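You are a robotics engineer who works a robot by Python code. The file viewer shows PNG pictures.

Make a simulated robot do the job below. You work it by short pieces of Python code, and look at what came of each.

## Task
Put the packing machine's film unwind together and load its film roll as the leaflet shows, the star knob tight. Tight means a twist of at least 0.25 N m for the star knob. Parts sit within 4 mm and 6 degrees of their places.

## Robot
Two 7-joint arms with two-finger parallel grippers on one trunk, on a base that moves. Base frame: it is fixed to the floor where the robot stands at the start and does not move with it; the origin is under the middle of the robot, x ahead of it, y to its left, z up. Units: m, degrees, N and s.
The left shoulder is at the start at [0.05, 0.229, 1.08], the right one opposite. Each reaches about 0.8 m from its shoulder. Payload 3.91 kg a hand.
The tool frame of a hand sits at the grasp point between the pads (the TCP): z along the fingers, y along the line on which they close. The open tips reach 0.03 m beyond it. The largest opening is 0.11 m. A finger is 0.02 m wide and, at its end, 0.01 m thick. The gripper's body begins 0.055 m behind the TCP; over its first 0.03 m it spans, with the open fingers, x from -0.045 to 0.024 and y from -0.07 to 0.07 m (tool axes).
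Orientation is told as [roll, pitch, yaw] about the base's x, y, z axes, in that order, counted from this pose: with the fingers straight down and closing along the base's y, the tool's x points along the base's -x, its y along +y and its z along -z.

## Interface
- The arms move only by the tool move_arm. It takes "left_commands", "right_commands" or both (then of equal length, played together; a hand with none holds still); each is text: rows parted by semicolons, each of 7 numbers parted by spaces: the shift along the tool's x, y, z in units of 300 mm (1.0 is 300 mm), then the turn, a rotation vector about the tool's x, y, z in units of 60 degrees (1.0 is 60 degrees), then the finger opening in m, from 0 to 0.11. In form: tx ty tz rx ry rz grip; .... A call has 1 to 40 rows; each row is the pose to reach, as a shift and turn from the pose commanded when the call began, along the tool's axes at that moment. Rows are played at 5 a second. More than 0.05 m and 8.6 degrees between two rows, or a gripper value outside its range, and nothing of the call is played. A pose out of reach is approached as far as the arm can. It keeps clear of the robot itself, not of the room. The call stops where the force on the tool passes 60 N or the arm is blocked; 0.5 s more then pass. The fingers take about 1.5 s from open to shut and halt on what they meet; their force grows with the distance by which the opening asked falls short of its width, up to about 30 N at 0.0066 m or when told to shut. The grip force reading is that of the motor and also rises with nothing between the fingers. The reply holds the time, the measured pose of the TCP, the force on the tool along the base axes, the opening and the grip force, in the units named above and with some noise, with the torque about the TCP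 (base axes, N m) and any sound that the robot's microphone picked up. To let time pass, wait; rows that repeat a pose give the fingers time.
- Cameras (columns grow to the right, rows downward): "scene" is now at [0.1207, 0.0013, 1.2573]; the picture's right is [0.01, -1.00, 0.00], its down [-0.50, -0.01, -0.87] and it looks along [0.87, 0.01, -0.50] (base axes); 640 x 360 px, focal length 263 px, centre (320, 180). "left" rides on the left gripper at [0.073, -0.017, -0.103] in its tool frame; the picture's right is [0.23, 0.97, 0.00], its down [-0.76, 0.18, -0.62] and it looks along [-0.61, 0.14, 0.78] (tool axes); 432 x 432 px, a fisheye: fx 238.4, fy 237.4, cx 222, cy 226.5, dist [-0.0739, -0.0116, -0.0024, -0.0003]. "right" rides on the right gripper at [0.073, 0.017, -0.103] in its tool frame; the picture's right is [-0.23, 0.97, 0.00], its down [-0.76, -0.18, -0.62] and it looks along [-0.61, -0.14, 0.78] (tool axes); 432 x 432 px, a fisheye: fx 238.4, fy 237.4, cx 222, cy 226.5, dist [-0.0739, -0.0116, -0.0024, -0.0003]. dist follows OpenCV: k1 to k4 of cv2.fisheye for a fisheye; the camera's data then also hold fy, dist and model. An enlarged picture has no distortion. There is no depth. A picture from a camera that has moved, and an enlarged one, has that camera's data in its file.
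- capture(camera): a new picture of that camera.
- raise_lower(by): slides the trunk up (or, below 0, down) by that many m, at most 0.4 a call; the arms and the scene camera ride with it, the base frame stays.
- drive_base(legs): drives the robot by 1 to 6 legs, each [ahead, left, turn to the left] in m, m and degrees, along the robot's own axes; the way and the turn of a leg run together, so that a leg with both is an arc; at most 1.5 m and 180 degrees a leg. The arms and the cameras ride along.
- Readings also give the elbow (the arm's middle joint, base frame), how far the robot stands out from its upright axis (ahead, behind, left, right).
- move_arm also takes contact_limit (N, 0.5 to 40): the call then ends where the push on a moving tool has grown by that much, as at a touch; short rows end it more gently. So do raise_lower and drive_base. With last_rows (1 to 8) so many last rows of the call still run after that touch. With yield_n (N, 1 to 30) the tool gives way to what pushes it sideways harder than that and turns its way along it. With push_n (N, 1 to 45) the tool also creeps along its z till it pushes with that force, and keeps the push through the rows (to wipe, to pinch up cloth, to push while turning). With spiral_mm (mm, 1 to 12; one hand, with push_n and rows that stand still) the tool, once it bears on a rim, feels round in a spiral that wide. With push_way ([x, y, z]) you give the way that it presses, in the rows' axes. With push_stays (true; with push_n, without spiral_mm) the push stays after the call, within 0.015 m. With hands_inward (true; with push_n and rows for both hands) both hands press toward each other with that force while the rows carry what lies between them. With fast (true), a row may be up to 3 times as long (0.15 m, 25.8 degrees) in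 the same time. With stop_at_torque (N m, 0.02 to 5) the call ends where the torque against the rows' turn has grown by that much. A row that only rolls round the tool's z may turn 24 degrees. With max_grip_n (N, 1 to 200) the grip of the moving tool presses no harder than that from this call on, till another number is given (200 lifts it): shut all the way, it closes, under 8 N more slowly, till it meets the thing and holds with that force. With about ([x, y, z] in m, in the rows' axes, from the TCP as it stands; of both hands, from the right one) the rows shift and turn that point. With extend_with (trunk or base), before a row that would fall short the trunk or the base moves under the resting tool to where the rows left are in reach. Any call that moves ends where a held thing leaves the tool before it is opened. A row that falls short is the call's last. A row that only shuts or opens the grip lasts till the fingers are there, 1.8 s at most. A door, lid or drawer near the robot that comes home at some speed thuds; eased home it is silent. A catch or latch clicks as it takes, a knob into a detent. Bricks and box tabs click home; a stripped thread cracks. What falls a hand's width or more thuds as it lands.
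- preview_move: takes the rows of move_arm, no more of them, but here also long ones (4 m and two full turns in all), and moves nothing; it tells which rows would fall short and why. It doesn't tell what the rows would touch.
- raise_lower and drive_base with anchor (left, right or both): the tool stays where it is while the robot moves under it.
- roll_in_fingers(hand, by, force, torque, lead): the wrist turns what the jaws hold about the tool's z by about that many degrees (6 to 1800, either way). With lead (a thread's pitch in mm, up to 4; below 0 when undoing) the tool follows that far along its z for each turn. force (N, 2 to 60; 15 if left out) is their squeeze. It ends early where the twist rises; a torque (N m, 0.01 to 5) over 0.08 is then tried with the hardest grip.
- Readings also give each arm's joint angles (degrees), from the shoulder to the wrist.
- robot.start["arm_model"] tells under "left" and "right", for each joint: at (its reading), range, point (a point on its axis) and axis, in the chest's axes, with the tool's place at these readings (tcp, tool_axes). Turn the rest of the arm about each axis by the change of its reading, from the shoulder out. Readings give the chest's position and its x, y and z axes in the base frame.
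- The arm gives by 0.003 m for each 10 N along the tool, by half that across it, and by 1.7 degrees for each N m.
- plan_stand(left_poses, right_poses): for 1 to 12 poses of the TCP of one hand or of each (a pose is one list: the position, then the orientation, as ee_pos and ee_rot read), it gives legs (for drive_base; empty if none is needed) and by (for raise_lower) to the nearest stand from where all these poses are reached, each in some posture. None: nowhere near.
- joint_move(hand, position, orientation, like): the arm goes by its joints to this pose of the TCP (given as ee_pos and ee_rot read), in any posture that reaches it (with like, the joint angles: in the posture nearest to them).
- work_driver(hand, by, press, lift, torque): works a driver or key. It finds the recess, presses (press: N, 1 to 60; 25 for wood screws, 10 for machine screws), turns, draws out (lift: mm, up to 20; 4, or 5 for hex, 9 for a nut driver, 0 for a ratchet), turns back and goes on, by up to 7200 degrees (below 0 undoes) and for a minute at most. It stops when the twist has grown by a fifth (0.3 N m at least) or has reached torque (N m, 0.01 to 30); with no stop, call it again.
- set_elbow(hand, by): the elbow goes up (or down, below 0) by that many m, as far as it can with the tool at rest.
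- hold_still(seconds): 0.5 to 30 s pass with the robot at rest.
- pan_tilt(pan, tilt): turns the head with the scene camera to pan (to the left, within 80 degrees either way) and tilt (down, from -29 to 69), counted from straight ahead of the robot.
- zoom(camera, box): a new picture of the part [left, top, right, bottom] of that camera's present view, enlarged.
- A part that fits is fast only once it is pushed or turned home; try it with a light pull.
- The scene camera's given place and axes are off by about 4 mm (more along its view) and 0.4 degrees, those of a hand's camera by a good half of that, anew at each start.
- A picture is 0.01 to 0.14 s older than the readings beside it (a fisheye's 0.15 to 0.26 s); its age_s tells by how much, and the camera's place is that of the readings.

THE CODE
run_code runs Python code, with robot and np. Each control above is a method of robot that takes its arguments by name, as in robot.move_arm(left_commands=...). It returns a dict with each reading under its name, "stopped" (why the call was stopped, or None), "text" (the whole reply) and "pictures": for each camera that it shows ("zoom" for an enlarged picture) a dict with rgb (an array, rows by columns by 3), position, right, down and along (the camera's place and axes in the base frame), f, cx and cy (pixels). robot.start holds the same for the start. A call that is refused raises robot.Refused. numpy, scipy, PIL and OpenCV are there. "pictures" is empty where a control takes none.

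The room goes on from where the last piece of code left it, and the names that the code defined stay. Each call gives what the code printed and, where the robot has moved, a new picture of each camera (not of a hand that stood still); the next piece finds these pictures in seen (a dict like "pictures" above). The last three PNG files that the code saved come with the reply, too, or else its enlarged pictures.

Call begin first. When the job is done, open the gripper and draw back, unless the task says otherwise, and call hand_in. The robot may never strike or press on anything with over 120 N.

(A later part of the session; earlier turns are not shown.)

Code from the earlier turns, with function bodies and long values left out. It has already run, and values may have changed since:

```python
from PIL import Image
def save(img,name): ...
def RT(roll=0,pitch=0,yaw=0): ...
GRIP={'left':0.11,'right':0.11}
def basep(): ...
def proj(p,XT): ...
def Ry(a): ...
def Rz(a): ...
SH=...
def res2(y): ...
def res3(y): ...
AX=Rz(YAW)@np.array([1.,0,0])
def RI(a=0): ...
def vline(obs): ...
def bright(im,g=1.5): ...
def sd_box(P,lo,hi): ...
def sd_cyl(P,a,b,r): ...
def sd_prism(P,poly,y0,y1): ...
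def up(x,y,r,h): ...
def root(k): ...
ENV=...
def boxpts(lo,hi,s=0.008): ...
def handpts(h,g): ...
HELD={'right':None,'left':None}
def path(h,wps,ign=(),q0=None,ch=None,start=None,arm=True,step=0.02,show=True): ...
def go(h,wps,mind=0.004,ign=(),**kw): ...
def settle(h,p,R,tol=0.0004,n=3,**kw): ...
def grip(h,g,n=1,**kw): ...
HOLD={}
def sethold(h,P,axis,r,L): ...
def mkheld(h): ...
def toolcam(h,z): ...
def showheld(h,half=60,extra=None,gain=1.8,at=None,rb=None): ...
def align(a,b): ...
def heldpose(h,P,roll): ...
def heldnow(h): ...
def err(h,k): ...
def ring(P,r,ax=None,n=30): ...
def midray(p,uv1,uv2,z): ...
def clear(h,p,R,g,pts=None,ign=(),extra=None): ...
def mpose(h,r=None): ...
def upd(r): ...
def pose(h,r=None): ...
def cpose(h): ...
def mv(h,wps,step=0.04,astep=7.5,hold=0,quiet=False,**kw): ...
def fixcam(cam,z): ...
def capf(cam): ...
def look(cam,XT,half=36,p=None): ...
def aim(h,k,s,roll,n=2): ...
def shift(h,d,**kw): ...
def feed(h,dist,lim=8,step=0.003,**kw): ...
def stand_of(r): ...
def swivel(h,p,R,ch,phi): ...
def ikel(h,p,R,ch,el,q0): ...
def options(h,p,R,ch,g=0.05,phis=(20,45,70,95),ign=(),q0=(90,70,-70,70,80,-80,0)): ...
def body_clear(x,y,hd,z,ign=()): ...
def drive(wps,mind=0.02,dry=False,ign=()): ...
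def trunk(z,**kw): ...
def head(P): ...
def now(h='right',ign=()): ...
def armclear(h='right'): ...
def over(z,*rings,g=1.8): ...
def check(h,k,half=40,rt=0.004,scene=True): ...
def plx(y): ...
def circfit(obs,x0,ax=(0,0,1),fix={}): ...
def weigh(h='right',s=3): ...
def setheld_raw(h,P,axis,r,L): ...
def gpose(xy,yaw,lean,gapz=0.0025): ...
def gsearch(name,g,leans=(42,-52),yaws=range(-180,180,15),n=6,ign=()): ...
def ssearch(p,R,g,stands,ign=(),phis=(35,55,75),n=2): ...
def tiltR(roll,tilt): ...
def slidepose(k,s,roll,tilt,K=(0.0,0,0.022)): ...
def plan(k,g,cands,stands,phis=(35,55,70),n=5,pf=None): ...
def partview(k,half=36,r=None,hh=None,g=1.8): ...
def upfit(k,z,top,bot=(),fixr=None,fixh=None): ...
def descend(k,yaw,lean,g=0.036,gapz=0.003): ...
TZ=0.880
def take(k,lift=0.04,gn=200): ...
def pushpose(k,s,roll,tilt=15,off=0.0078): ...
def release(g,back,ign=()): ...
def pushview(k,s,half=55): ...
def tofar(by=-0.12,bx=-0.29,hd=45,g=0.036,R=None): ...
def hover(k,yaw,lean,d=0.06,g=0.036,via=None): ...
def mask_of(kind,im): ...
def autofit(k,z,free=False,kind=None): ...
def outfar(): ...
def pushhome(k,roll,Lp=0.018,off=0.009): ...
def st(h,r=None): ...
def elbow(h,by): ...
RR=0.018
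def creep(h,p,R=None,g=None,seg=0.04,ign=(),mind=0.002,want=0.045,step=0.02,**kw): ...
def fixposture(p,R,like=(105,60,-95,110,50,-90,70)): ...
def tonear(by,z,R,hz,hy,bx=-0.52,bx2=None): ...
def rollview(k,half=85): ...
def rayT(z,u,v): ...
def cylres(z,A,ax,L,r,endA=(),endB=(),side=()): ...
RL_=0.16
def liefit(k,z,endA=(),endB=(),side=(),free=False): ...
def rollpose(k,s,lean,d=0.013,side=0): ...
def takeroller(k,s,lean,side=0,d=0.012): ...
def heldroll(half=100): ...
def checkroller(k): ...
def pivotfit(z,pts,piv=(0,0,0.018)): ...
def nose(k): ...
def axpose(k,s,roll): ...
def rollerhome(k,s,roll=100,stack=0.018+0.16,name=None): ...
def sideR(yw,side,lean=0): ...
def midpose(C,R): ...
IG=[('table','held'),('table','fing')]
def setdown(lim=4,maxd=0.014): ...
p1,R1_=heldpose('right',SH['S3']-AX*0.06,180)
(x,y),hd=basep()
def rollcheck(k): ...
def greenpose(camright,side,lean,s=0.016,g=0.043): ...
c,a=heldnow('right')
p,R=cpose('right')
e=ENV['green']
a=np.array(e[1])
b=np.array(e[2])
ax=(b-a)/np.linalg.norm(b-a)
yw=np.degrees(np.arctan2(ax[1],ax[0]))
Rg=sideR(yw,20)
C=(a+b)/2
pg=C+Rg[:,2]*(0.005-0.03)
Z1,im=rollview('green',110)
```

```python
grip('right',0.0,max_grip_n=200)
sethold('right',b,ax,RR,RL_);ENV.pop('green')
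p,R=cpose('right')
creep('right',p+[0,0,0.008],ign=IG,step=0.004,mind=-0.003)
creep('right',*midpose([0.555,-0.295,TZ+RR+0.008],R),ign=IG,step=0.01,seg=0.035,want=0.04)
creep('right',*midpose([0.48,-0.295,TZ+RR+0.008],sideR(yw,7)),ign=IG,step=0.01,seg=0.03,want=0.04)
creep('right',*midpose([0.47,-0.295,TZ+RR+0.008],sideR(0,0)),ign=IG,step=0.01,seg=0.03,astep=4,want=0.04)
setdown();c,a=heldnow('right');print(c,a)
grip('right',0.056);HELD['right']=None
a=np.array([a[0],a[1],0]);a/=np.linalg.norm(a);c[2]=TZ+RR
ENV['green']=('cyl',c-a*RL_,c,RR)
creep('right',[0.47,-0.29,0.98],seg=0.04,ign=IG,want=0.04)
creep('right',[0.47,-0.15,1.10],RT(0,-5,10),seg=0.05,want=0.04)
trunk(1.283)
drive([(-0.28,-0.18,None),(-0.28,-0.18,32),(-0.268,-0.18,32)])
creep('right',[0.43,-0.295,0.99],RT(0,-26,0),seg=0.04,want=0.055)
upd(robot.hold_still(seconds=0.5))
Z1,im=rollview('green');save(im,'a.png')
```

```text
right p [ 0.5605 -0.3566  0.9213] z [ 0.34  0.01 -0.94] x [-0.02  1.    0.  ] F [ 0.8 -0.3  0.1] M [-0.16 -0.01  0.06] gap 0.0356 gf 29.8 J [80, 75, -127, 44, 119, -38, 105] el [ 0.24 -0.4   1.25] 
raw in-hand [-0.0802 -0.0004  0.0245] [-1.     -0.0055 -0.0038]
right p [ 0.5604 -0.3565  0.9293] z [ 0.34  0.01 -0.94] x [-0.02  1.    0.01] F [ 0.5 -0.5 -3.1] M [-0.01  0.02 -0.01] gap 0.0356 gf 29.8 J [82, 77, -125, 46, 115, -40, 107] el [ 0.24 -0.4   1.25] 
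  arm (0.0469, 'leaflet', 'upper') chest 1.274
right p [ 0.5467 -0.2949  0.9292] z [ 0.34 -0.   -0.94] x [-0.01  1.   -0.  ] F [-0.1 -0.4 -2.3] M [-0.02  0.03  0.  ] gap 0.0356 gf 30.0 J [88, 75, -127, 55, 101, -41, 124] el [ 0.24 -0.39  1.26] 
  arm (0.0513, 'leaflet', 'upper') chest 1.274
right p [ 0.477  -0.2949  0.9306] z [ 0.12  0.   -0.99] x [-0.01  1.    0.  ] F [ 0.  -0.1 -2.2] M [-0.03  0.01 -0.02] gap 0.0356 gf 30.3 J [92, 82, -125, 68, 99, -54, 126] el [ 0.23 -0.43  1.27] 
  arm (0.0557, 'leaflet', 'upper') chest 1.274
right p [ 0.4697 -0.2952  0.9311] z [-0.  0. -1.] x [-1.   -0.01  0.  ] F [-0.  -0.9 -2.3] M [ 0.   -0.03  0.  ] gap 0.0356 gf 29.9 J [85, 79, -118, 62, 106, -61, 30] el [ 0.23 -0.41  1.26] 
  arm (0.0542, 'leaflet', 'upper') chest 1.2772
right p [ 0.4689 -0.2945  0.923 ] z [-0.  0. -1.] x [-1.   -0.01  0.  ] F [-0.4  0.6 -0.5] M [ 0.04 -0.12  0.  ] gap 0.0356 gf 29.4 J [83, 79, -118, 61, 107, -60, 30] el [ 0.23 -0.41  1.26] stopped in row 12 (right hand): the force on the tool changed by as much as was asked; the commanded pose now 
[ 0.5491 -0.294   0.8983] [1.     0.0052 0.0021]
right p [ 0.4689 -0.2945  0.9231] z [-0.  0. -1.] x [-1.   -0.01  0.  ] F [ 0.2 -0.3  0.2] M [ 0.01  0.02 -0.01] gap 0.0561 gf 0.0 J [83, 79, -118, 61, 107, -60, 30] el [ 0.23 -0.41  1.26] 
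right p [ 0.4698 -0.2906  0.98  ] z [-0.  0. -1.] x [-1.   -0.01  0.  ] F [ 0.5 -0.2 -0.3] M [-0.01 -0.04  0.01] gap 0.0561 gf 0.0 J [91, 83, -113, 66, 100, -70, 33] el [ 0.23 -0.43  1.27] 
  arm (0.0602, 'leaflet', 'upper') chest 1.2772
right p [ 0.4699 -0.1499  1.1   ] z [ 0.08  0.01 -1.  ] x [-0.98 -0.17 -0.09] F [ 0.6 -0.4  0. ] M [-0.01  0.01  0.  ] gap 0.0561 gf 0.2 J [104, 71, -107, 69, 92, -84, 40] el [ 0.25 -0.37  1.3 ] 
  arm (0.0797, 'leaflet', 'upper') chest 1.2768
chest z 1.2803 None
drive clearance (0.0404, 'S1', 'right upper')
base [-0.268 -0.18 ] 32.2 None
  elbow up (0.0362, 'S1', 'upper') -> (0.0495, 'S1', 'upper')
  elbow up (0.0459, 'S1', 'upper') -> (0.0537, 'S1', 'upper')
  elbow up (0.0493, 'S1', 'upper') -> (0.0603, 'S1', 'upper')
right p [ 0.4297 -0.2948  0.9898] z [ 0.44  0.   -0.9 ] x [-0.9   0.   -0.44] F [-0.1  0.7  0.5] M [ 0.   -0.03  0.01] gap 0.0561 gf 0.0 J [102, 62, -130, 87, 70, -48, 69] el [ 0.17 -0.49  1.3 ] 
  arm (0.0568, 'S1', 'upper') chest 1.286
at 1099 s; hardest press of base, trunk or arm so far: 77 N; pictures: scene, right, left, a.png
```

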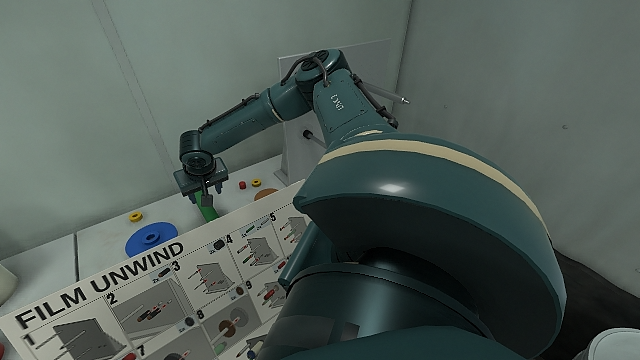

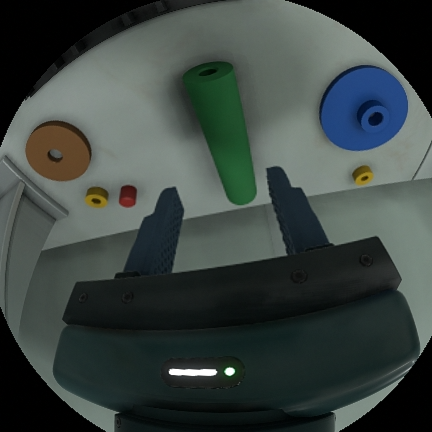

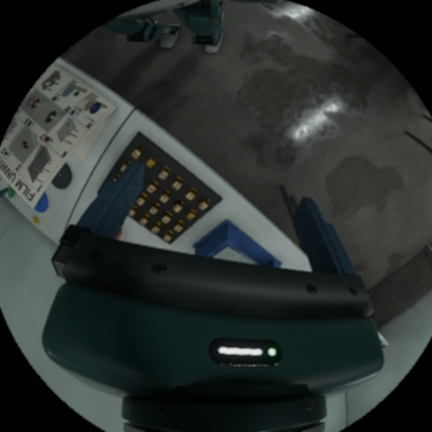

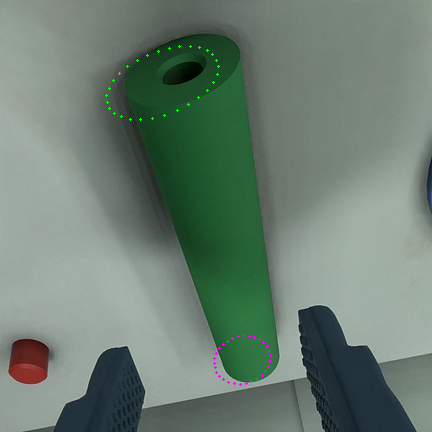

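```python
liefit('green',Z1,[(125,88),(241,52),(185,37),(175,106)],[(253,382)],[(224,365),(279,355)])
Z1,Z2=takeroller('green',0.071,26,d=0.012);im0=np.array(Image.open('a.png'));save(im0,'b.png')
creep('right',[0.42,-0.25,1.10],seg=0.05,want=0.05,step=0.02)
creep('right',[0.36,-0.18,1.245],RT(0,-26,10),seg=0.06,want=0.05,step=0.02)
drive([(-0.54,-0.18,None),(-0.54,-0.18,0)])
p1,R1_=heldpose('right',SH['S2']-AX*0.06,180)
(x,y),hd=basep()
go('right',[([x+0.52,y-0.26,1.245],R1_)],step=0.025,astep=5,quiet=True)
drive([(-0.54,-0.38,0)]);trunk(1.23)
go('right',[([0.0,p1[1],p1[2]+0.02],R1_)],step=0.025,quiet=True)
drive([(-0.47,-0.38,0)]);head(SH['S2']-AX*0.05)
go('right',[heldpose('right',SH['S2']-AX*0.02,180)],step=0.02,hold=2)
aim('right','S2',-0.008,180,n=1)
zs,z1,z2=rollcheck('S2')
```

```text
green [ 0.3878 -0.2877  0.898 ] yaw -0.1 0.16000004487603298 0.01800016282775833 [ 0.4  0.3  0.1 -0.   0.9 -0.4 -0.3]
right p [ 0.4493 -0.2871  0.951 ] z [ 0.44  0.   -0.9 ] x [-0.9   0.   -0.44] F [ 0.3  0.5 -0.3] M [-0.02  0.01  0.03] gap 0.0561 gf 0.0 J [90, 58, -122, 77, 70, -45, 66] el [ 0.18 -0.47  1.27] 
  arm (0.0567, 'rS1', 'upper') chest 1.2838
right p [ 0.4509 -0.2874  0.9144] z [ 0.44 -0.01 -0.9 ] x [-0.9   0.   -0.44] F [0.3 0.1 0.5] M [ 0.04 -0.02  0.03] gap 0.0561 gf 0.0 J [84, 55, -121, 72, 68, -41, 69] el [ 0.19 -0.46  1.26] 
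  arm (0.0461, 'leaflet', 'upper') chest 1.2839
mean F [ 0.44 -0.25  0.2 ] M [ 0.012  0.029 -0.01 ]
right p [ 0.4509 -0.2874  0.9144] z [ 0.44 -0.01 -0.9 ] x [-0.9   0.   -0.44] F [ 0.9 -0.8  0.7] M [-0.    0.03 -0.02] gap 0.0358 gf 29.8 J [84, 55, -121, 72, 68, -41, 68] el [ 0.19 -0.46  1.25] 
raw in-hand [-0.0797  0.0001  0.0575] [-0.8973  0.0035  0.4415]
right p [ 0.4508 -0.2872  0.9542] z [ 0.44 -0.01 -0.9 ] x [-0.9   0.   -0.44] F [-0.1 -0.1 -1.7] M [0.05 0.06 0.01] gap 0.0357 gf 29.9 J [89, 58, -119, 77, 69, -46, 66] el [ 0.18 -0.47  1.27] 
  arm (0.055, 'rS1', 'upper') chest 1.2838
mean F [ 0.53  0.46 -1.5 ] M [-0.006  0.085  0.01 ]
weight [ 0.0893  0.7156 -1.7   ]
right p [ 0.4413 -0.2771  0.9908] z [ 0.44 -0.01 -0.9 ] x [-0.9   0.   -0.44] F [-0.1 -0.6 -0.4] M [0.02 0.01 0.02] gap 0.0001 gf 23.3 J [94, 60, -119, 82, 69, -52, 67] el [ 0.18 -0.48  1.29] stopped in row 2 (right hand): the held thing left the tool; the commanded pose is now the measured one
Traceback (most recent call last):
  File "code129", line 4, in <module>
    creep('right',[0.42,-0.25,1.10],seg=0.05,want=0.05,step=0.02)
    ~~~~~^^^^^^^^^^^^^^^^^^^^^^^^^^^^^^^^^^^^^^^^^^^^^^^^^^^^^^^^
  File "code96", line 7, in creep
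    r=go(h,w,mind=mind,ign=ign,quiet=True,step=step,hold=2 if i==n else 0,**kw)
  File "code31", line 81, in go
    if r['stopped'] and not any(k in kw for k in ('contact_limit','push_n','stop_at_torque')): raise Exception('stopped: '+str(r['stopped']))
                                                                                               ^^^^^^^^^^^^^^^^^^^^^^^^^^^^^^^^^^^^^^^^^^^^^^
Exception: stopped: stopped in row 2 (right hand): the held thing left the tool; the commanded pose is now the measured one
at 1111 s; hardest press of base, trunk or arm so far: 77 N; pictures: scene, right, a.png, b.png
```

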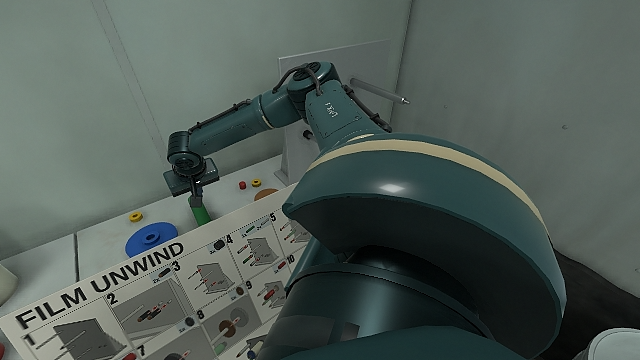

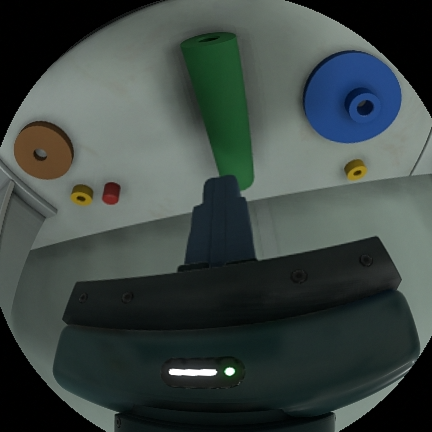

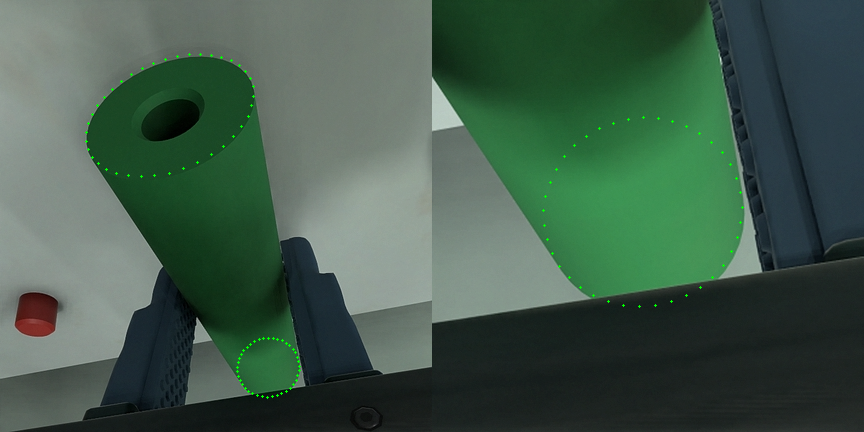

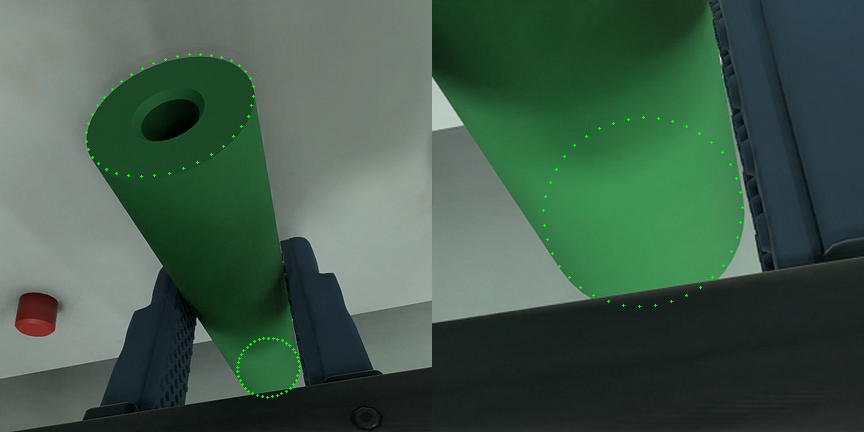

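```python
HELD['right']=None;GRIP['right']=0.0
ENV['green']=('cyl',[0.385,-0.285,TZ+RR],[0.545,-0.278,TZ+RR],RR)
grip('right',0.056)
creep('right',[0.41,-0.283,0.99],RT(0,-26,0),seg=0.04)
upd(robot.hold_still(seconds=2))
Z1,im=rollview('green');save(im,'a.png')
```

```text
right p [ 0.441  -0.2765  0.9957] z [ 0.44 -0.01 -0.9 ] x [-0.9   0.   -0.44] F [0.3 0.4 1.2] M [ 0.    0.   -0.05] gap 0.0557 gf 0.0 J [94, 60, -119, 83, 69, -52, 67] el [ 0.18 -0.48  1.29] 
right p [ 0.4107 -0.2831  0.9891] z [ 0.44  0.   -0.9 ] x [-0.9   0.   -0.44] F [0.1 0.4 0. ] M [-0.03 -0.02  0.  ] gap 0.0557 gf 0.0 J [94, 65, -119, 91, 64, -53, 72] el [ 0.16 -0.5   1.29] 
  arm (0.0413, 'S1', 'upper') chest 1.2853
at 1116 s; hardest press of base, trunk or arm so far: 77 N; pictures: scene, right, a.png
```

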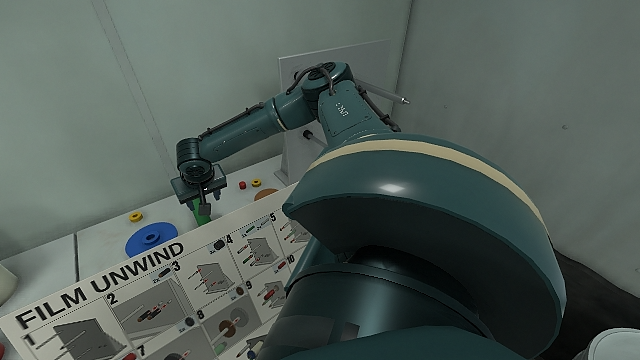

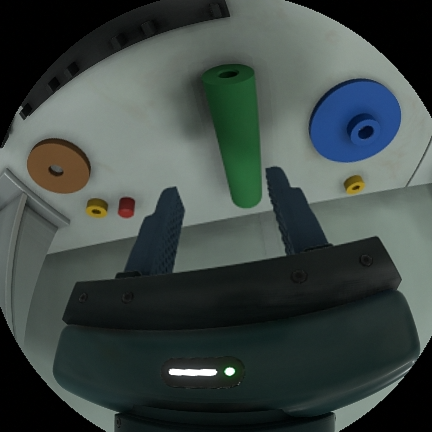

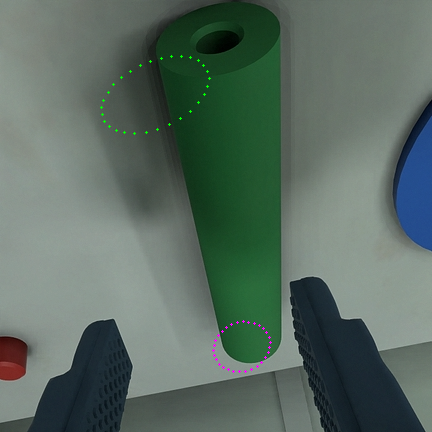

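```python
ENV['green']=('cyl',[0.368,-0.268,TZ+RR],[0.528,-0.272,TZ+RR],RR)
liefit('green',Z1,[(155,53),(281,22),(228,2),(205,76)],[(254,363)],[(223,342),(282,335)])
elbow('right',0.02)
Z1,Z2=takeroller('green',0.073,25,d=0.0125)
def shake(h='right'):
    p,R=cpose(h);go(h,[(p+[0.02,0.02,0.02],R),(p+[0.0,-0.01,-0.015],R),(p+[0.02,0.02,0.02],R),(p+[0.0,-0.01,-0.015],R),(p,R)],step=0.025,hold=2)
shake();Z1,Z2=heldroll()
```

```text
green [ 0.375  -0.2625  0.898 ] yaw -2.7 0.16000008113605835 0.018000503744524287 [ 0.9  0.8  0.2 -0.1  1.6 -0.   0.1]
right p [ 0.4107 -0.2831  0.9891] z [ 0.44  0.   -0.9 ] x [-0.9  -0.   -0.44] F [-0.7  0.3 -0.2] M [0.01 0.01 0.  ] gap 0.0557 gf 0.1 J [102, 62, -131, 91, 67, -49, 75] el [ 0.17 -0.49  1.31] 
right p [ 0.4404 -0.2654  0.9537] z [ 0.42 -0.01 -0.91] x [-0.91  0.04 -0.42] F [-0.   0.1  0.1] M [-0.01 -0.    0.  ] gap 0.0557 gf 0.1 J [94, 55, -126, 78, 71, -46, 72] el [ 0.19 -0.45  1.28] 
  arm (0.0691, 'leaflet', 'upper') chest 1.2809
right p [ 0.4407 -0.2657  0.9133] z [ 0.42 -0.02 -0.91] x [-0.91  0.04 -0.42] F [-0.3 -0.1  1.9] M [ 0.04 -0.    0.  ] gap 0.0553 gf 0.1 J [88, 52, -125, 74, 71, -43, 73] el [ 0.19 -0.44  1.25] 
  arm (0.0452, 'leaflet', 'upper') chest 1.2737
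mean F [ 0.34 -0.83  2.7 ] M [ 0.04  -0.061 -0.02 ]
right p [ 0.4407 -0.2657  0.9133] z [ 0.42 -0.02 -0.91] x [-0.9   0.04 -0.42] F [0.  0.5 2.3] M [ 0.03 -0.03  0.22] gap 0.0347 gf 30.5 J [88, 52, -125, 74, 70, -43, 74] el [ 0.19 -0.44  1.25] 
raw in-hand [-0.0789  0.      0.0539] [-0.9056 -0.0014  0.4242]
right p [ 0.4406 -0.2656  0.9532] z [ 0.42 -0.02 -0.91] x [-0.91  0.04 -0.42] F [-0.2  0.4 -2.7] M [-0.    0.03 -0.01] gap 0.0346 gf 29.3 J [91, 56, -121, 79, 70, -50, 71] el [ 0.19 -0.46  1.27] 
  arm (0.0565, 'leaflet', 'upper') chest 1.2734
mean F [ 0.07  0.08 -3.3 ] M [ 0.005  0.022 -0.04 ]
weight [-0.2789  0.9012 -6.    ]
right p [ 0.4407 -0.2655  0.953 ] z [ 0.42 -0.02 -0.91] x [-0.91  0.04 -0.42] F [-0.1 -0.2 -2. ] M [ 0.02 -0.02  0.01] gap 0.0346 gf 29.7 J [91, 56, -120, 79, 70, -50, 71] el [ 0.19 -0.46  1.26]
at 1131 s; hardest press of base, trunk or arm so far: 77 N; pictures: scene, right, a.png
```

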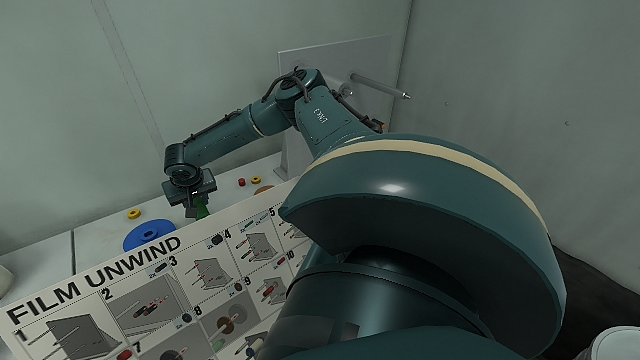

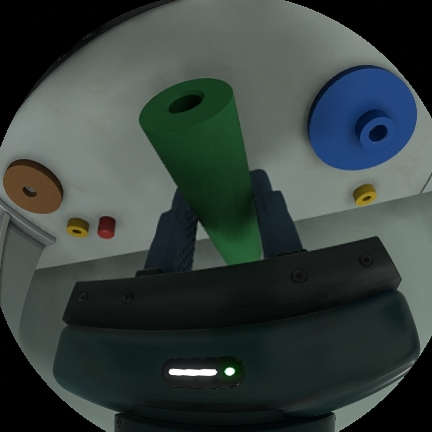

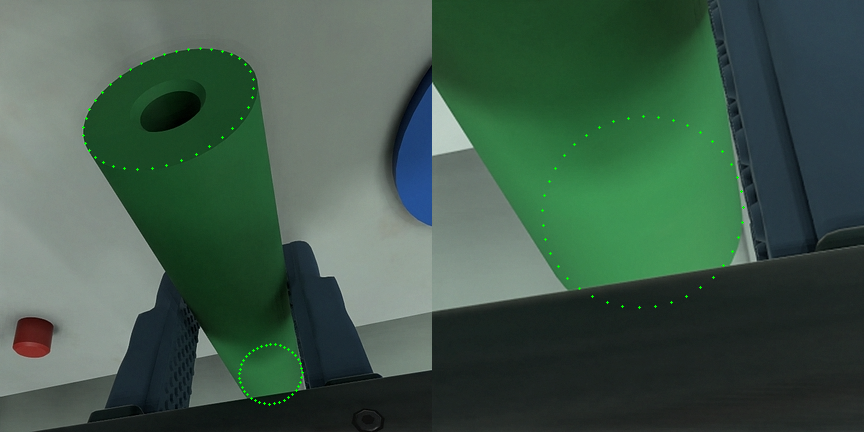

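```python
creep('right',[0.42,-0.25,1.10],seg=0.05,want=0.05,step=0.015)
creep('right',[0.36,-0.18,1.245],RT(0,-26,20),seg=0.06,want=0.05,step=0.015)
p1,R1_=heldpose('right',SH['S2']-AX*0.06,180)
drive([(-0.47,-0.18,None),(-0.47,-0.18,15)])
(x,y),hd=basep()
go('right',[([0.06,-0.40,1.245],R1_)],step=0.02,astep=5,quiet=True)
drive([(-0.49,-0.18,0)])
go('right',[([0.03,-0.42,1.245],R1_)],step=0.02,astep=5,quiet=True)
drive([(-0.49,-0.38,0)]);trunk(1.23)
go('right',[([0.04,p1[1],p1[2]+0.01],R1_)],step=0.02,quiet=True)
head(SH['S2']-AX*0.05)
go('right',[heldpose('right',SH['S2']-AX*0.02,180)],step=0.02,hold=2)
aim('right','S2',-0.008,180,n=1)
zs,z1,z2=rollcheck('S2')
```

```text
right p [ 0.4202 -0.25    1.1001] z [ 0.42 -0.02 -0.91] x [-0.91  0.04 -0.42] F [ 0.7 -1.5 -1.9] M [-0.04  0.02 -0.01] gap 0.0346 gf 29.9 J [109, 61, -116, 90, 76, -70, 67] el [ 0.17 -0.49  1.32] 
  arm (0.0662, 'rS1', 'upper') chest 1.2719
right p [ 0.3601 -0.1798  1.2447] z [ 0.41  0.15 -0.9 ] x [-0.85 -0.31 -0.44] F [ 0.4 -0.3 -3.4] M [ 0.02 -0.01  0.02] gap 0.0346 gf 30.0 J [122, 58, -107, 97, 88, -82, 50] el [ 0.16 -0.48  1.36] 
  arm (0.1044, 'rS1', 'upper') chest 1.2739
drive clearance (0.0604, 'leaflet', 'right held')
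base [-0.466 -0.177] 14.6 None
drive clearance (0.066, 'leaflet', 'right held')
base [-0.493 -0.178] 0.5 None
drive clearance (0.0682, 'leaflet', 'right held')
base [-0.488 -0.377] 0.5 None
chest z 1.231 None
right p [ 0.094  -0.6136  1.0854] z [ 0.42  0.01 -0.91] x [-0.91 -0.01 -0.42] F [ 0.   0.4 -1.4] M [-0.01  0.07  0.04] gap 0.0346 gf 30.0 J [105, 45, -106, 92, 81, -67, 50] el [-0.21 -0.81  1.29] 
  S2: depth -8.7 mm, to plate 211.6; lateral y,z [-0.3  0. ] angle y,z [-0.07  0.  ]
at 1156 s; hardest press of base, trunk or arm so far: 77 N; pictures: scene, right, left, a.png
```

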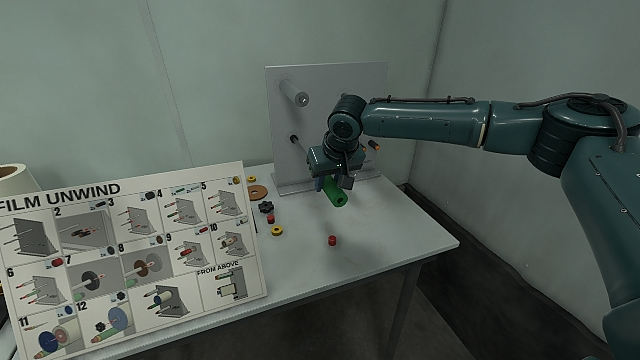

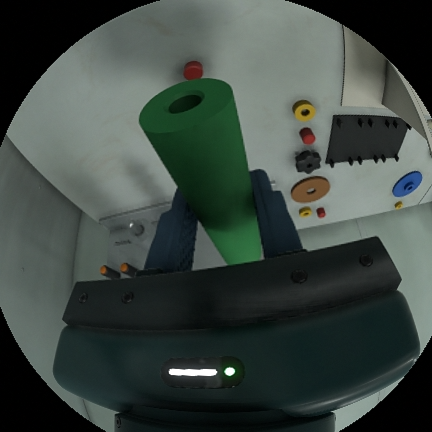

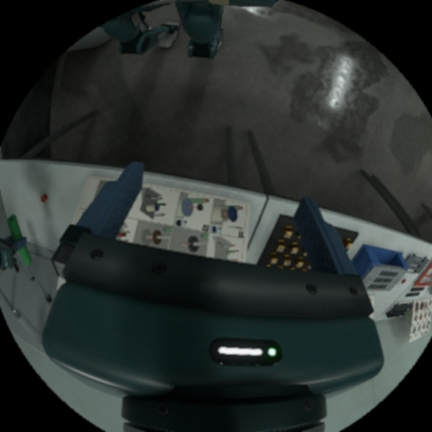

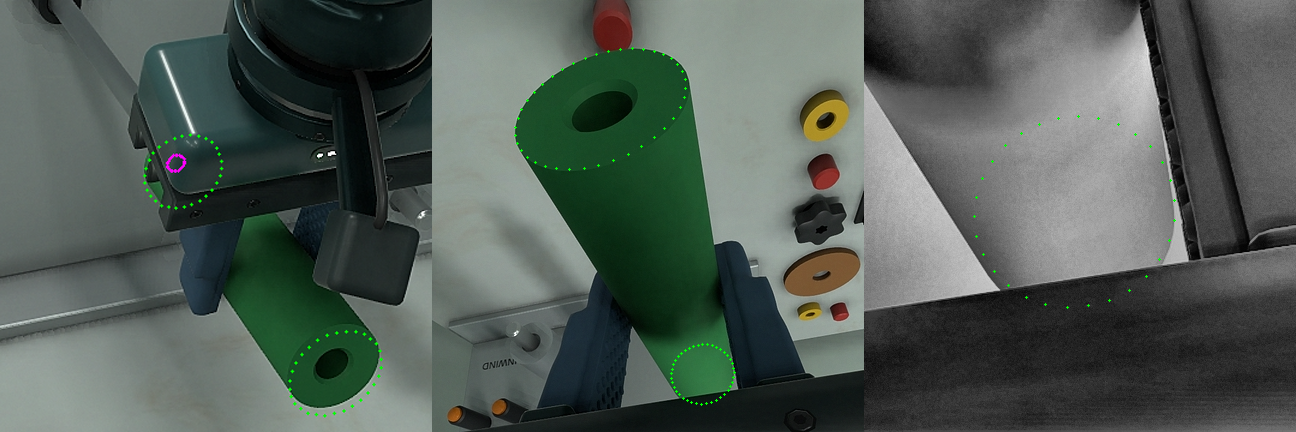

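```python
def pivotfit(z,pts,side=(),piv=(0,0,0.018)):
    H=HOLD['right'];p,R=pose('right');piv=np.array(piv)
    def un(t):
        Q=Ry(t);return piv+Q@(H['c']-piv),Q@H['a']
    def f(t):
        c,a=un(t);return cylres(z,p+R@c,R@a,0,H['r'],endA=pts,side=side)
    best=min(np.arange(-10,10,0.1),key=lambda t:np.sum(np.square(f(t))))
    print('pivot',round(best,1),np.round(f(best),1));H['c'],H['a']=un(best);mkheld('right')
pivotfit(z2,[(307,248),(301,263)],[(135,290),(70,188)])
aim('right','S2',-0.007,180,n=2)
feed('right',0.03,8,0.002);s,_=err('right','S2')
assert s>0.015
p,R=cpose('right');d,_,_=path('right',[(p+AX*0.06,R)],ign=[('S2','held'),('S2','fing')]);assert d>0.008
feed('right',0.06,12,0.004);s,_=err('right','S2')
assert s>0.07
rollerhome('S2',s,roll=100)
```

```text
pivot -1.3 [-0.1  0.   0.   0.2]
  S2: depth -7.0 mm, to plate 210.0; lateral y,z [0.1 0.4] angle y,z [-0.15  0.3 ]
right p [ 0.1371 -0.6124  1.0855] z [ 0.4   0.01 -0.92] x [-0.92 -0.01 -0.4 ] F [-0.1  0.9 -2.1] M [-0.01  0.05  0.05] gap 0.0346 gf 30.4 J [104, 38, -106, 78, 86, -66, 42] el [-0.19 -0.79  1.28] 
  S2: depth 22.8 mm, to plate 180.1; lateral y,z [ 0.3 -0.1] angle y,z [-0.01 -0.1 ]
path 3 [(0.0196, ('S1', 'wrist'), 2), (0.025, ('S1', 'body'), 2), (0.041, ('S1', 'fore'), 2)] ikerr 0 margin 42 q [  99.4   26.8 -103.5   54.9   90.8  -66.2   29.2]
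right p [ 0.162  -0.6122  1.0857] z [ 0.4   0.   -0.91] x [-0.91 -0.01 -0.4 ] F [-0.3 -0.8 -2. ] M [-0.01  0.08  0.  ] gap 0.0346 gf 30.3 J [102, 34, -104, 70, 87, -66, 38] el [-0.17 -0.77  1.28] stopped in row 8 (right hand): the force on the tool changed by as much as was asked; the commanded pose now l
  S2: depth 47.7 mm, to plate 155.2; lateral y,z [0.1 0.2] angle y,z [-0.11  0.  ]
Traceback (most recent call last):
  File "code133", line 16, in <module>
    assert s>0.07
           ^^^^^^
AssertionError
at 1163 s; hardest press of base, trunk or arm so far: 77 N; pictures: scene, right
```

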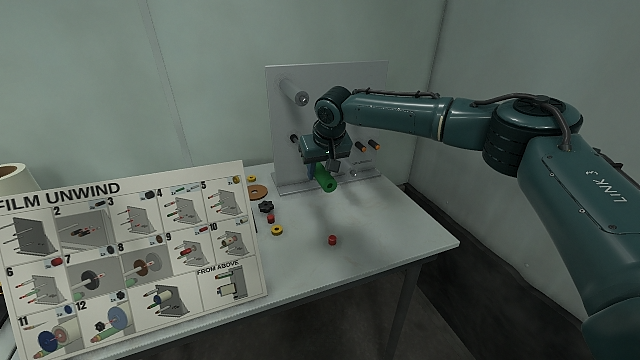

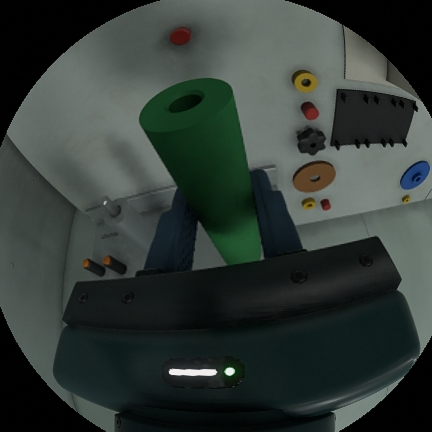

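```python
for i in range(4):
    r=feed('right',0.009,10,0.0015);s,_=err('right','S2')
    if r['stopped']: break
```

```text
right p [ 0.1711 -0.6125  1.0857] z [ 0.41  0.01 -0.91] x [-0.91 -0.01 -0.41] F [-1.2  2.5 -1.2] M [ 0.04 -0.03  0.2 ] gap 0.0346 gf 30.0 J [101, 33, -104, 67, 88, -66, 36] el [-0.17 -0.76  1.27] 
  S2: depth 56.9 mm, to plate 146.1; lateral y,z [0.1 0.8] angle y,z [0.09 0.3 ]
right p [ 0.1793 -0.6123  1.0854] z [ 0.41  0.   -0.91] x [-0.91 -0.01 -0.41] F [-3.3  0.9 -3.1] M [ 0.01 -0.03  0.06] gap 0.0346 gf 29.9 J [100, 31, -103, 63, 88, -66, 34] el [-0.16 -0.75  1.27] 
  S2: depth 65.1 mm, to plate 137.9; lateral y,z [0.1 0.2] angle y,z [0.01 0.2 ]
right p [ 0.1883 -0.612   1.0852] z [ 0.41  0.01 -0.91] x [-0.91 -0.01 -0.41] F [-1.8  2.2 -3.5] M [0.06 0.04 0.1 ] gap 0.0346 gf 30.0 J [99, 29, -103, 59, 89, -66, 32] el [-0.16 -0.74  1.27] 
  S2: depth 74.0 mm, to plate 129.0; lateral y,z [ 0.5 -0.1] angle y,z [0.19 0.1 ]
right p [ 0.197  -0.6121  1.0848] z [ 0.41  0.01 -0.91] x [-0.91 -0.01 -0.41] F [-1.7  1.7 -3.3] M [0.03 0.04 0.1 ] gap 0.0346 gf 30.3 J [99, 27, -102, 56, 90, -66, 30] el [-0.16 -0.73  1.27] 
  S2: depth 82.7 mm, to plate 120.3; lateral y,z [ 0.4 -0.5] angle y,z [0.19 0.1 ]
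at 1169 s; hardest press of base, trunk or arm so far: 77 N; pictures: scene, right
```

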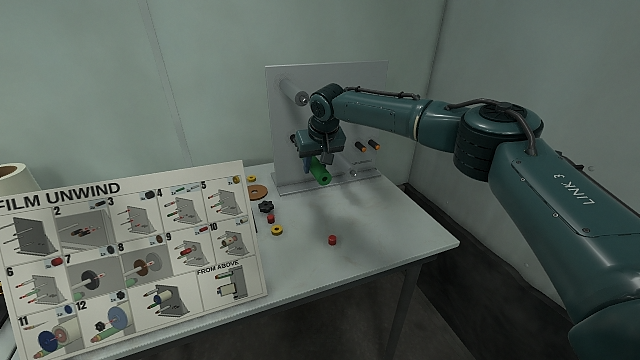

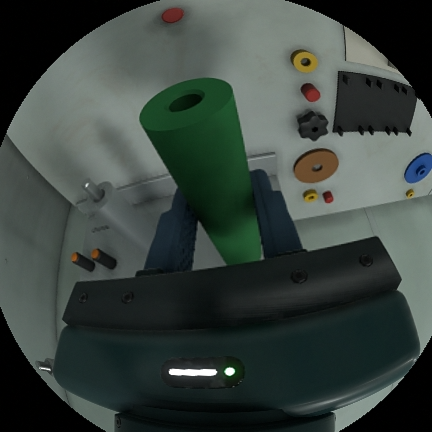

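```python
rollerhome('S2',s,roll=100)
```

```text
right p [ 0.197  -0.6121  1.0848] z [ 0.4  -0.   -0.92] x [-0.92 -0.01 -0.4 ] F [0.1 1.  0.6] M [-0.04  0.03  0.02] gap 0.0597 gf 0.0 J [99, 27, -102, 55, 89, -67, 29] el [-0.16 -0.73  1.27] 
path 6 [(0.06, ('S2', 'body'), 5), (0.0876, ('cap1', 'body'), 5), (0.093, ('S2', 'wrist'), 5)] ikerr 0 margin 25 q [  89.6   38.4 -118.8   84.8  -22.8  -52.2   47.8]
right p [ 0.2025 -0.6125  1.0716] z [ 1.    0.01 -0.  ] x [ 0.01 -0.99 -0.17] F [-3.9 -0.6  0.2] M [-0.   -0.05 -0.03] gap 0.0179 gf 0.6 J [89, 39, -118, 85, -23, -52, 47] el [-0.18 -0.79  1.21] stopped in row 16 (right hand): the force on the tool changed by as much as was asked; the commanded pose now 
tips to plate 0.17868264467513828
at 1190 s; hardest press of base, trunk or arm so far: 77 N; pictures: scene, right, a.png
```

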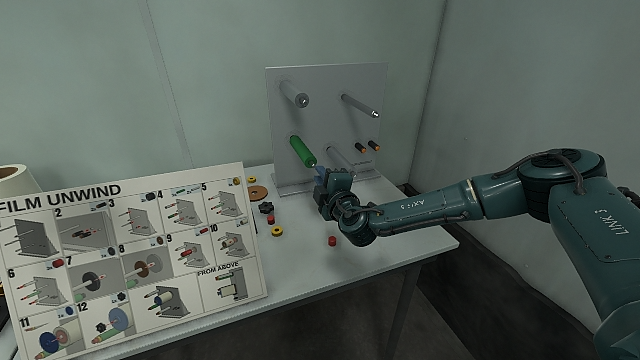

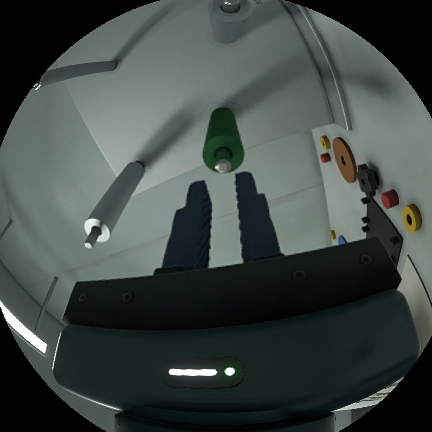

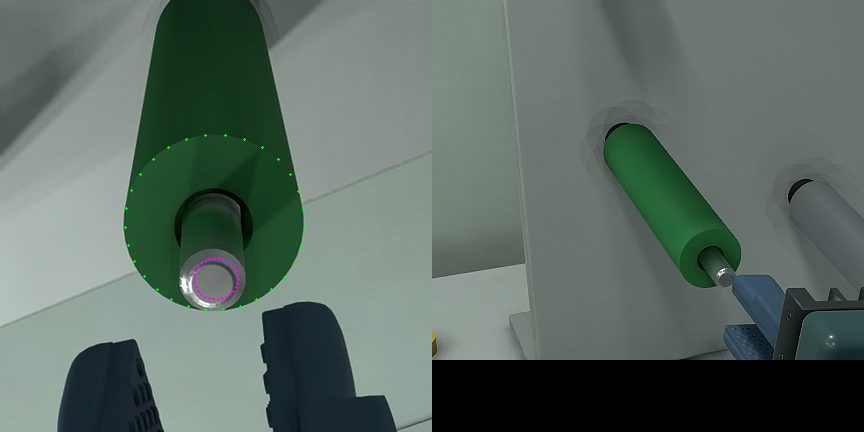

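```python
def allparts(pic):
    for k in ('col1','cap2','knob','brown','cap1'):
        print(k,np.round(proj(pic,np.array(ENV[k][1])+[0,0,0.005])))
for k in ('col1','cap2'):
    print(k,gsearch(k,0.046 if k=='col1' else 0.036,leans=(0,15,30,-15,-30,-45),n=10))
```

```text
col1 [(0.0254, 30, 0, 'lbase', 'fing'), (0.0253, 30, -15, 'cap2', 'fing'), (0.0253, -150, 15, 'cap2', 'fing'), (0.0249, 15, 0, 'rack', 'fing'), (0.0249, -165, 0, 'rack', 'fing'), (0.0231, -150, -45, 'cap2', 'fing'), (0.0221, 15, -15, 'rack', 'fing'), (0.0221, -165, 15, 'rack', 'fing'), (0.022, 30, 15, 'leaflet', 'body'), (0.0219, -150, -15, 'leaflet', 'body')]
cap2 [(0.018, 0, 0, 'rack', 'fing'), (0.018, -180, 0, 'rack', 'fing'), (0.0177, 15, 15, 'knob', 'fing'), (0.0177, -165, -15, 'knob', 'fing'), (0.0175, 0, 15, 'rack', 'fing'), (0.0175, 0, -15, 'rack', 'fing'), (0.0175, -180, 15, 'rack', 'fing'), (0.0175, -180, -15, 'rack', 'fing'), (0.0171, 165, 0, 'rack', 'fing'), (0.0171, 15, 0, 'rack', 'fing')]
at 1190 s; hardest press of base, trunk or arm so far: 77 N; pictures: none, as the robot has not moved
```

```python
plan('col1',0.046,[(30,0),(30,10),(45,10),(20,5)],[(-0.36,y,0,1.22) for y in (-0.38,-0.45)],phis=(60,80,100),n=3)
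p,R=cpose('right')
go('right',[(p+[-0.05,0,0.02],R),([0.06,-0.61,1.03],Rz(30)@RT(0,-10,20),0.046)],step=0.03)
drive([(-0.38,-0.40,0)]);head([0.2,-0.55,0.95])
pg,Rg=gpose(ENV['col1'][1],33,8)
creep('right',[0.15,-0.55,0.99],Rg,seg=0.04)
Z1=hover('col1',33,8,d=0.06,g=0.046);autofit('col1',Z1)
z,im=partview('col1');save(im,'a.png');now()
```

```text
(0.057, "yaw 45 lean 10 hand (0.0177, 'cap2', 'fing') stand [-0.36, -0.38, 0.0, 1.22] phi 60 q [97, 21, -125, 76, 105, -51, 4] arm (0.0422, 'leaflet', 'fore')")
   (0.048, "yaw 30 lean 10 hand (0.0218, 'leaflet', 'body') stand [-0.36, -0.38, 0.0, 1.22] phi 60 q [97, 21, -125, 77, 101, -51, 23] arm (0.0334, 'leaflet', 'fore')")
   (0.047, "yaw 30 lean 0 hand (0.0254, 'lbase', 'fing') stand [-0.36, -0.38, 0.0, 1.22] phi 60 q [94, 15, -123, 65, 109, -63, 15] arm (0.0316, 'leaflet', 'fore')")
right p [ 0.0627 -0.6093  1.0288] z [ 0.11  0.14 -0.98] x [-0.63 -0.76 -0.18] F [ 0.2  0.4 -0.2] M [-0.04  0.    0.01] gap 0.0453 gf 0.1 J [101, 43, -110, 84, 102, -69, -12] el [-0.2  -0.81  1.27] 
drive clearance (0.0093, 'rS2', 'right body')
Traceback (most recent call last):
  File "code137", line 5, in <module>
    drive([(-0.38,-0.40,0)]);head([0.2,-0.55,0.95])
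    ~~~~~^^^^^^^^^^^^^^^^^^^
  File "code48", line 25, in drive
    if worst[0][0]<mind: raise Exception('drive not clear')
                         ^^^^^^^^^^^^^^^^^^^^^^^^^^^^^^^^^^
Exception: drive not clear
at 1193 s; hardest press of base, trunk or arm so far: 77 N; pictures: scene, right
```

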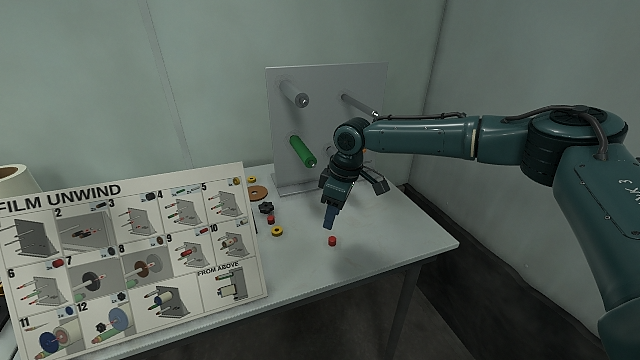

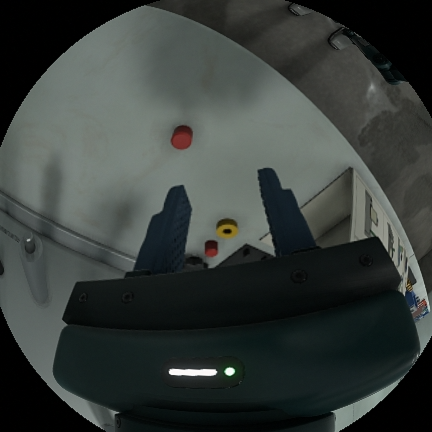

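```python
go('right',[([0.0,-0.58,1.0],RT(0,-8,35))],step=0.03,quiet=True)
drive([(-0.38,-0.39,0)]);head([0.2,-0.55,0.95])
pg,Rg=gpose(ENV['col1'][1],35,8)
creep('right',[0.15,-0.555,0.975],Rg,seg=0.03,mind=0.008)
Z1=hover('col1',35,8,d=0.045,g=0.046);autofit('col1',Z1)
z,im=partview('col1');save(im,'a.png');now()
```

```text
drive clearance (0.0307, 'S2', 'right body')
base [-0.384 -0.397] 0.2 None
path 2 [(0.0021, ('S2', 'body'), 1), (0.027, ('rS2', 'body'), 1), (0.0472, ('leaflet', 'body'), 1)] ikerr 0 margin 33 q [  98.7   37.4 -113.5   92.2   93.7  -64.1   18.7]
Traceback (most recent call last):
  File "code138", line 5, in <module>
    creep('right',[0.15,-0.555,0.975],Rg,seg=0.03,mind=0.008)
    ~~~~~^^^^^^^^^^^^^^^^^^^^^^^^^^^^^^^^^^^^^^^^^^^^^^^^^^^^
  File "code96", line 7, in creep
    r=go(h,w,mind=mind,ign=ign,quiet=True,step=step,hold=2 if i==n else 0,**kw)
  File "code31", line 79, in go
    path(h,wps,ign);raise Exception('path not clear')
                    ^^^^^^^^^^^^^^^^^^^^^^^^^^^^^^^^^
Exception: path not clear
at 1198 s; hardest press of base, trunk or arm so far: 77 N; pictures: scene, right, left
```

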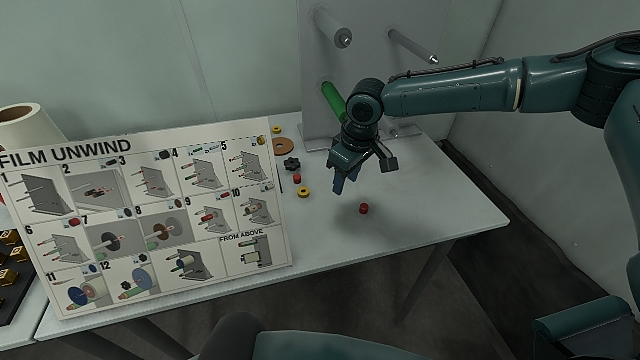

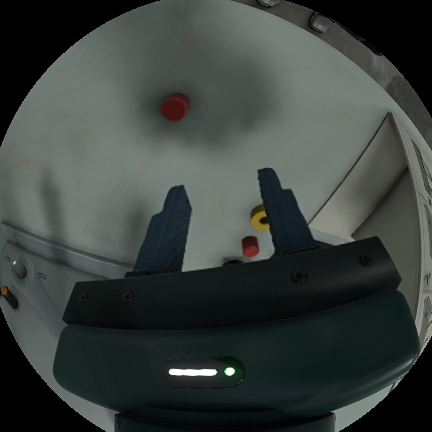

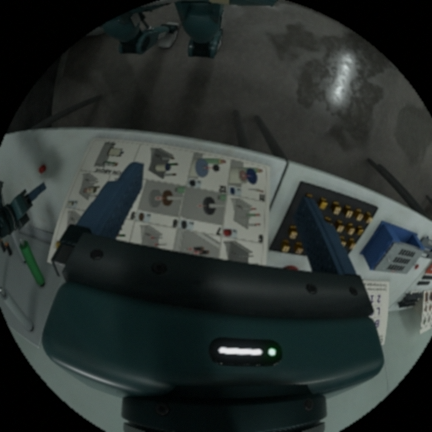

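```python
import inspect
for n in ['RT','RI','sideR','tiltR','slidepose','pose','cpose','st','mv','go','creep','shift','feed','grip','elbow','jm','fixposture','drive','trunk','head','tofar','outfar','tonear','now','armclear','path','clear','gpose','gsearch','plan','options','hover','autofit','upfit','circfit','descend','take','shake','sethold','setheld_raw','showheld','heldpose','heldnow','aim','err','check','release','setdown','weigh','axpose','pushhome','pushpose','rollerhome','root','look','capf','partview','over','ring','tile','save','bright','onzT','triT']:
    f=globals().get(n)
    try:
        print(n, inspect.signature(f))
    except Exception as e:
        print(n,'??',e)
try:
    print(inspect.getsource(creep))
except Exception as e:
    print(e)
print(ENV.keys())
print(now())
```

```text
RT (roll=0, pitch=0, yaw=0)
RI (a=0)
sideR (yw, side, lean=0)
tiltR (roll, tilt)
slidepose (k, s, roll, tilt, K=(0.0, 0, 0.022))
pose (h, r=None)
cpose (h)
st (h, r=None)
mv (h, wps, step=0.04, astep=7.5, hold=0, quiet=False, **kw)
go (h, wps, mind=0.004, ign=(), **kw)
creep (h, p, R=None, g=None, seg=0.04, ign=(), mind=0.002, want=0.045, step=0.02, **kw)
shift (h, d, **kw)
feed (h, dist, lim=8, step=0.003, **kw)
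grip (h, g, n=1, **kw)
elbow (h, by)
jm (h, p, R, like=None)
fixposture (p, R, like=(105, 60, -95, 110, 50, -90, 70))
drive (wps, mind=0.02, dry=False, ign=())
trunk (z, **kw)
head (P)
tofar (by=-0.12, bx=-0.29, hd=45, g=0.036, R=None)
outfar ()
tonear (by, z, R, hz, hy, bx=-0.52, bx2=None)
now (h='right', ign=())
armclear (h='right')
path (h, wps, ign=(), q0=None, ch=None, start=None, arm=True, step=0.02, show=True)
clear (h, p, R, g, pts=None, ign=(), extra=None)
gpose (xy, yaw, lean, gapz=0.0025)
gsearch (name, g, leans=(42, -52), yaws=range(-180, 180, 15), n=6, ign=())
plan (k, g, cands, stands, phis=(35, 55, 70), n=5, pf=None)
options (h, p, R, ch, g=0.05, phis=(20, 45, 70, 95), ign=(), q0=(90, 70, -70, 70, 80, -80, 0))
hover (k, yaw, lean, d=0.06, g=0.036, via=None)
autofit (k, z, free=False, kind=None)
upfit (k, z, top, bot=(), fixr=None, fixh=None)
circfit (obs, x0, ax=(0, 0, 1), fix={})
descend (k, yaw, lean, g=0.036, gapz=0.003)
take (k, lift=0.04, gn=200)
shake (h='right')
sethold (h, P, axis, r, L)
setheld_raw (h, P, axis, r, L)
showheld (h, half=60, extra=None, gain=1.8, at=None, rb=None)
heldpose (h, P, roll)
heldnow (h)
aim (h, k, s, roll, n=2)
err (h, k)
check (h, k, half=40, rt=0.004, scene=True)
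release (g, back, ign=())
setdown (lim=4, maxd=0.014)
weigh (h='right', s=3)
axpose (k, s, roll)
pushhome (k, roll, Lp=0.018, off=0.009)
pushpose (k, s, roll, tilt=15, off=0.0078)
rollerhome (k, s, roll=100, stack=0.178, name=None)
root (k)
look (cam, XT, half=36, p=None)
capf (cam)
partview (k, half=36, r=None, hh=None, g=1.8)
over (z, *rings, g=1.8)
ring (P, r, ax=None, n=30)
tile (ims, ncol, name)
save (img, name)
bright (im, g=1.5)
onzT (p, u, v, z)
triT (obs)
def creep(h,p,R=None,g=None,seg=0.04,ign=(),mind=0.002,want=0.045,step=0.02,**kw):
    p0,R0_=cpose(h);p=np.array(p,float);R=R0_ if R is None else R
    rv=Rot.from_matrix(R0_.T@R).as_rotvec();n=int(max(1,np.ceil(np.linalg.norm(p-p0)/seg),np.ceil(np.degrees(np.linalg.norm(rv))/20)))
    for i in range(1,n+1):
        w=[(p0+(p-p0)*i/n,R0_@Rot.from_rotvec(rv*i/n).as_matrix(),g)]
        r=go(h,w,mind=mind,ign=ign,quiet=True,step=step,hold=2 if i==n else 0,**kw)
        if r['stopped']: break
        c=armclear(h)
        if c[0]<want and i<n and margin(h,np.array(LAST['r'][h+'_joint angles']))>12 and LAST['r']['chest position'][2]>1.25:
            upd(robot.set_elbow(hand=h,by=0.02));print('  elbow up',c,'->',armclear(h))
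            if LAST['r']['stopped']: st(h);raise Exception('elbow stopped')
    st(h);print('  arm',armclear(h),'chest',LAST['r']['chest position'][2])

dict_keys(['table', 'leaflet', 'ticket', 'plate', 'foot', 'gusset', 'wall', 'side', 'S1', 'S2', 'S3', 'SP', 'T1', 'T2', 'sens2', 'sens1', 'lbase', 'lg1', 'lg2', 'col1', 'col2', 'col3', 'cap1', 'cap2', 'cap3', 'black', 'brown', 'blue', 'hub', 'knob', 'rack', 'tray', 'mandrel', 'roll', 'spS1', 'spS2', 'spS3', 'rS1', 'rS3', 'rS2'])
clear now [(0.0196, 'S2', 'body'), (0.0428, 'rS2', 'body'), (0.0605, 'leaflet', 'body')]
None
at 1198 s; hardest press of base, trunk or arm so far: 77 N; pictures: none, as the robot has not moved
```

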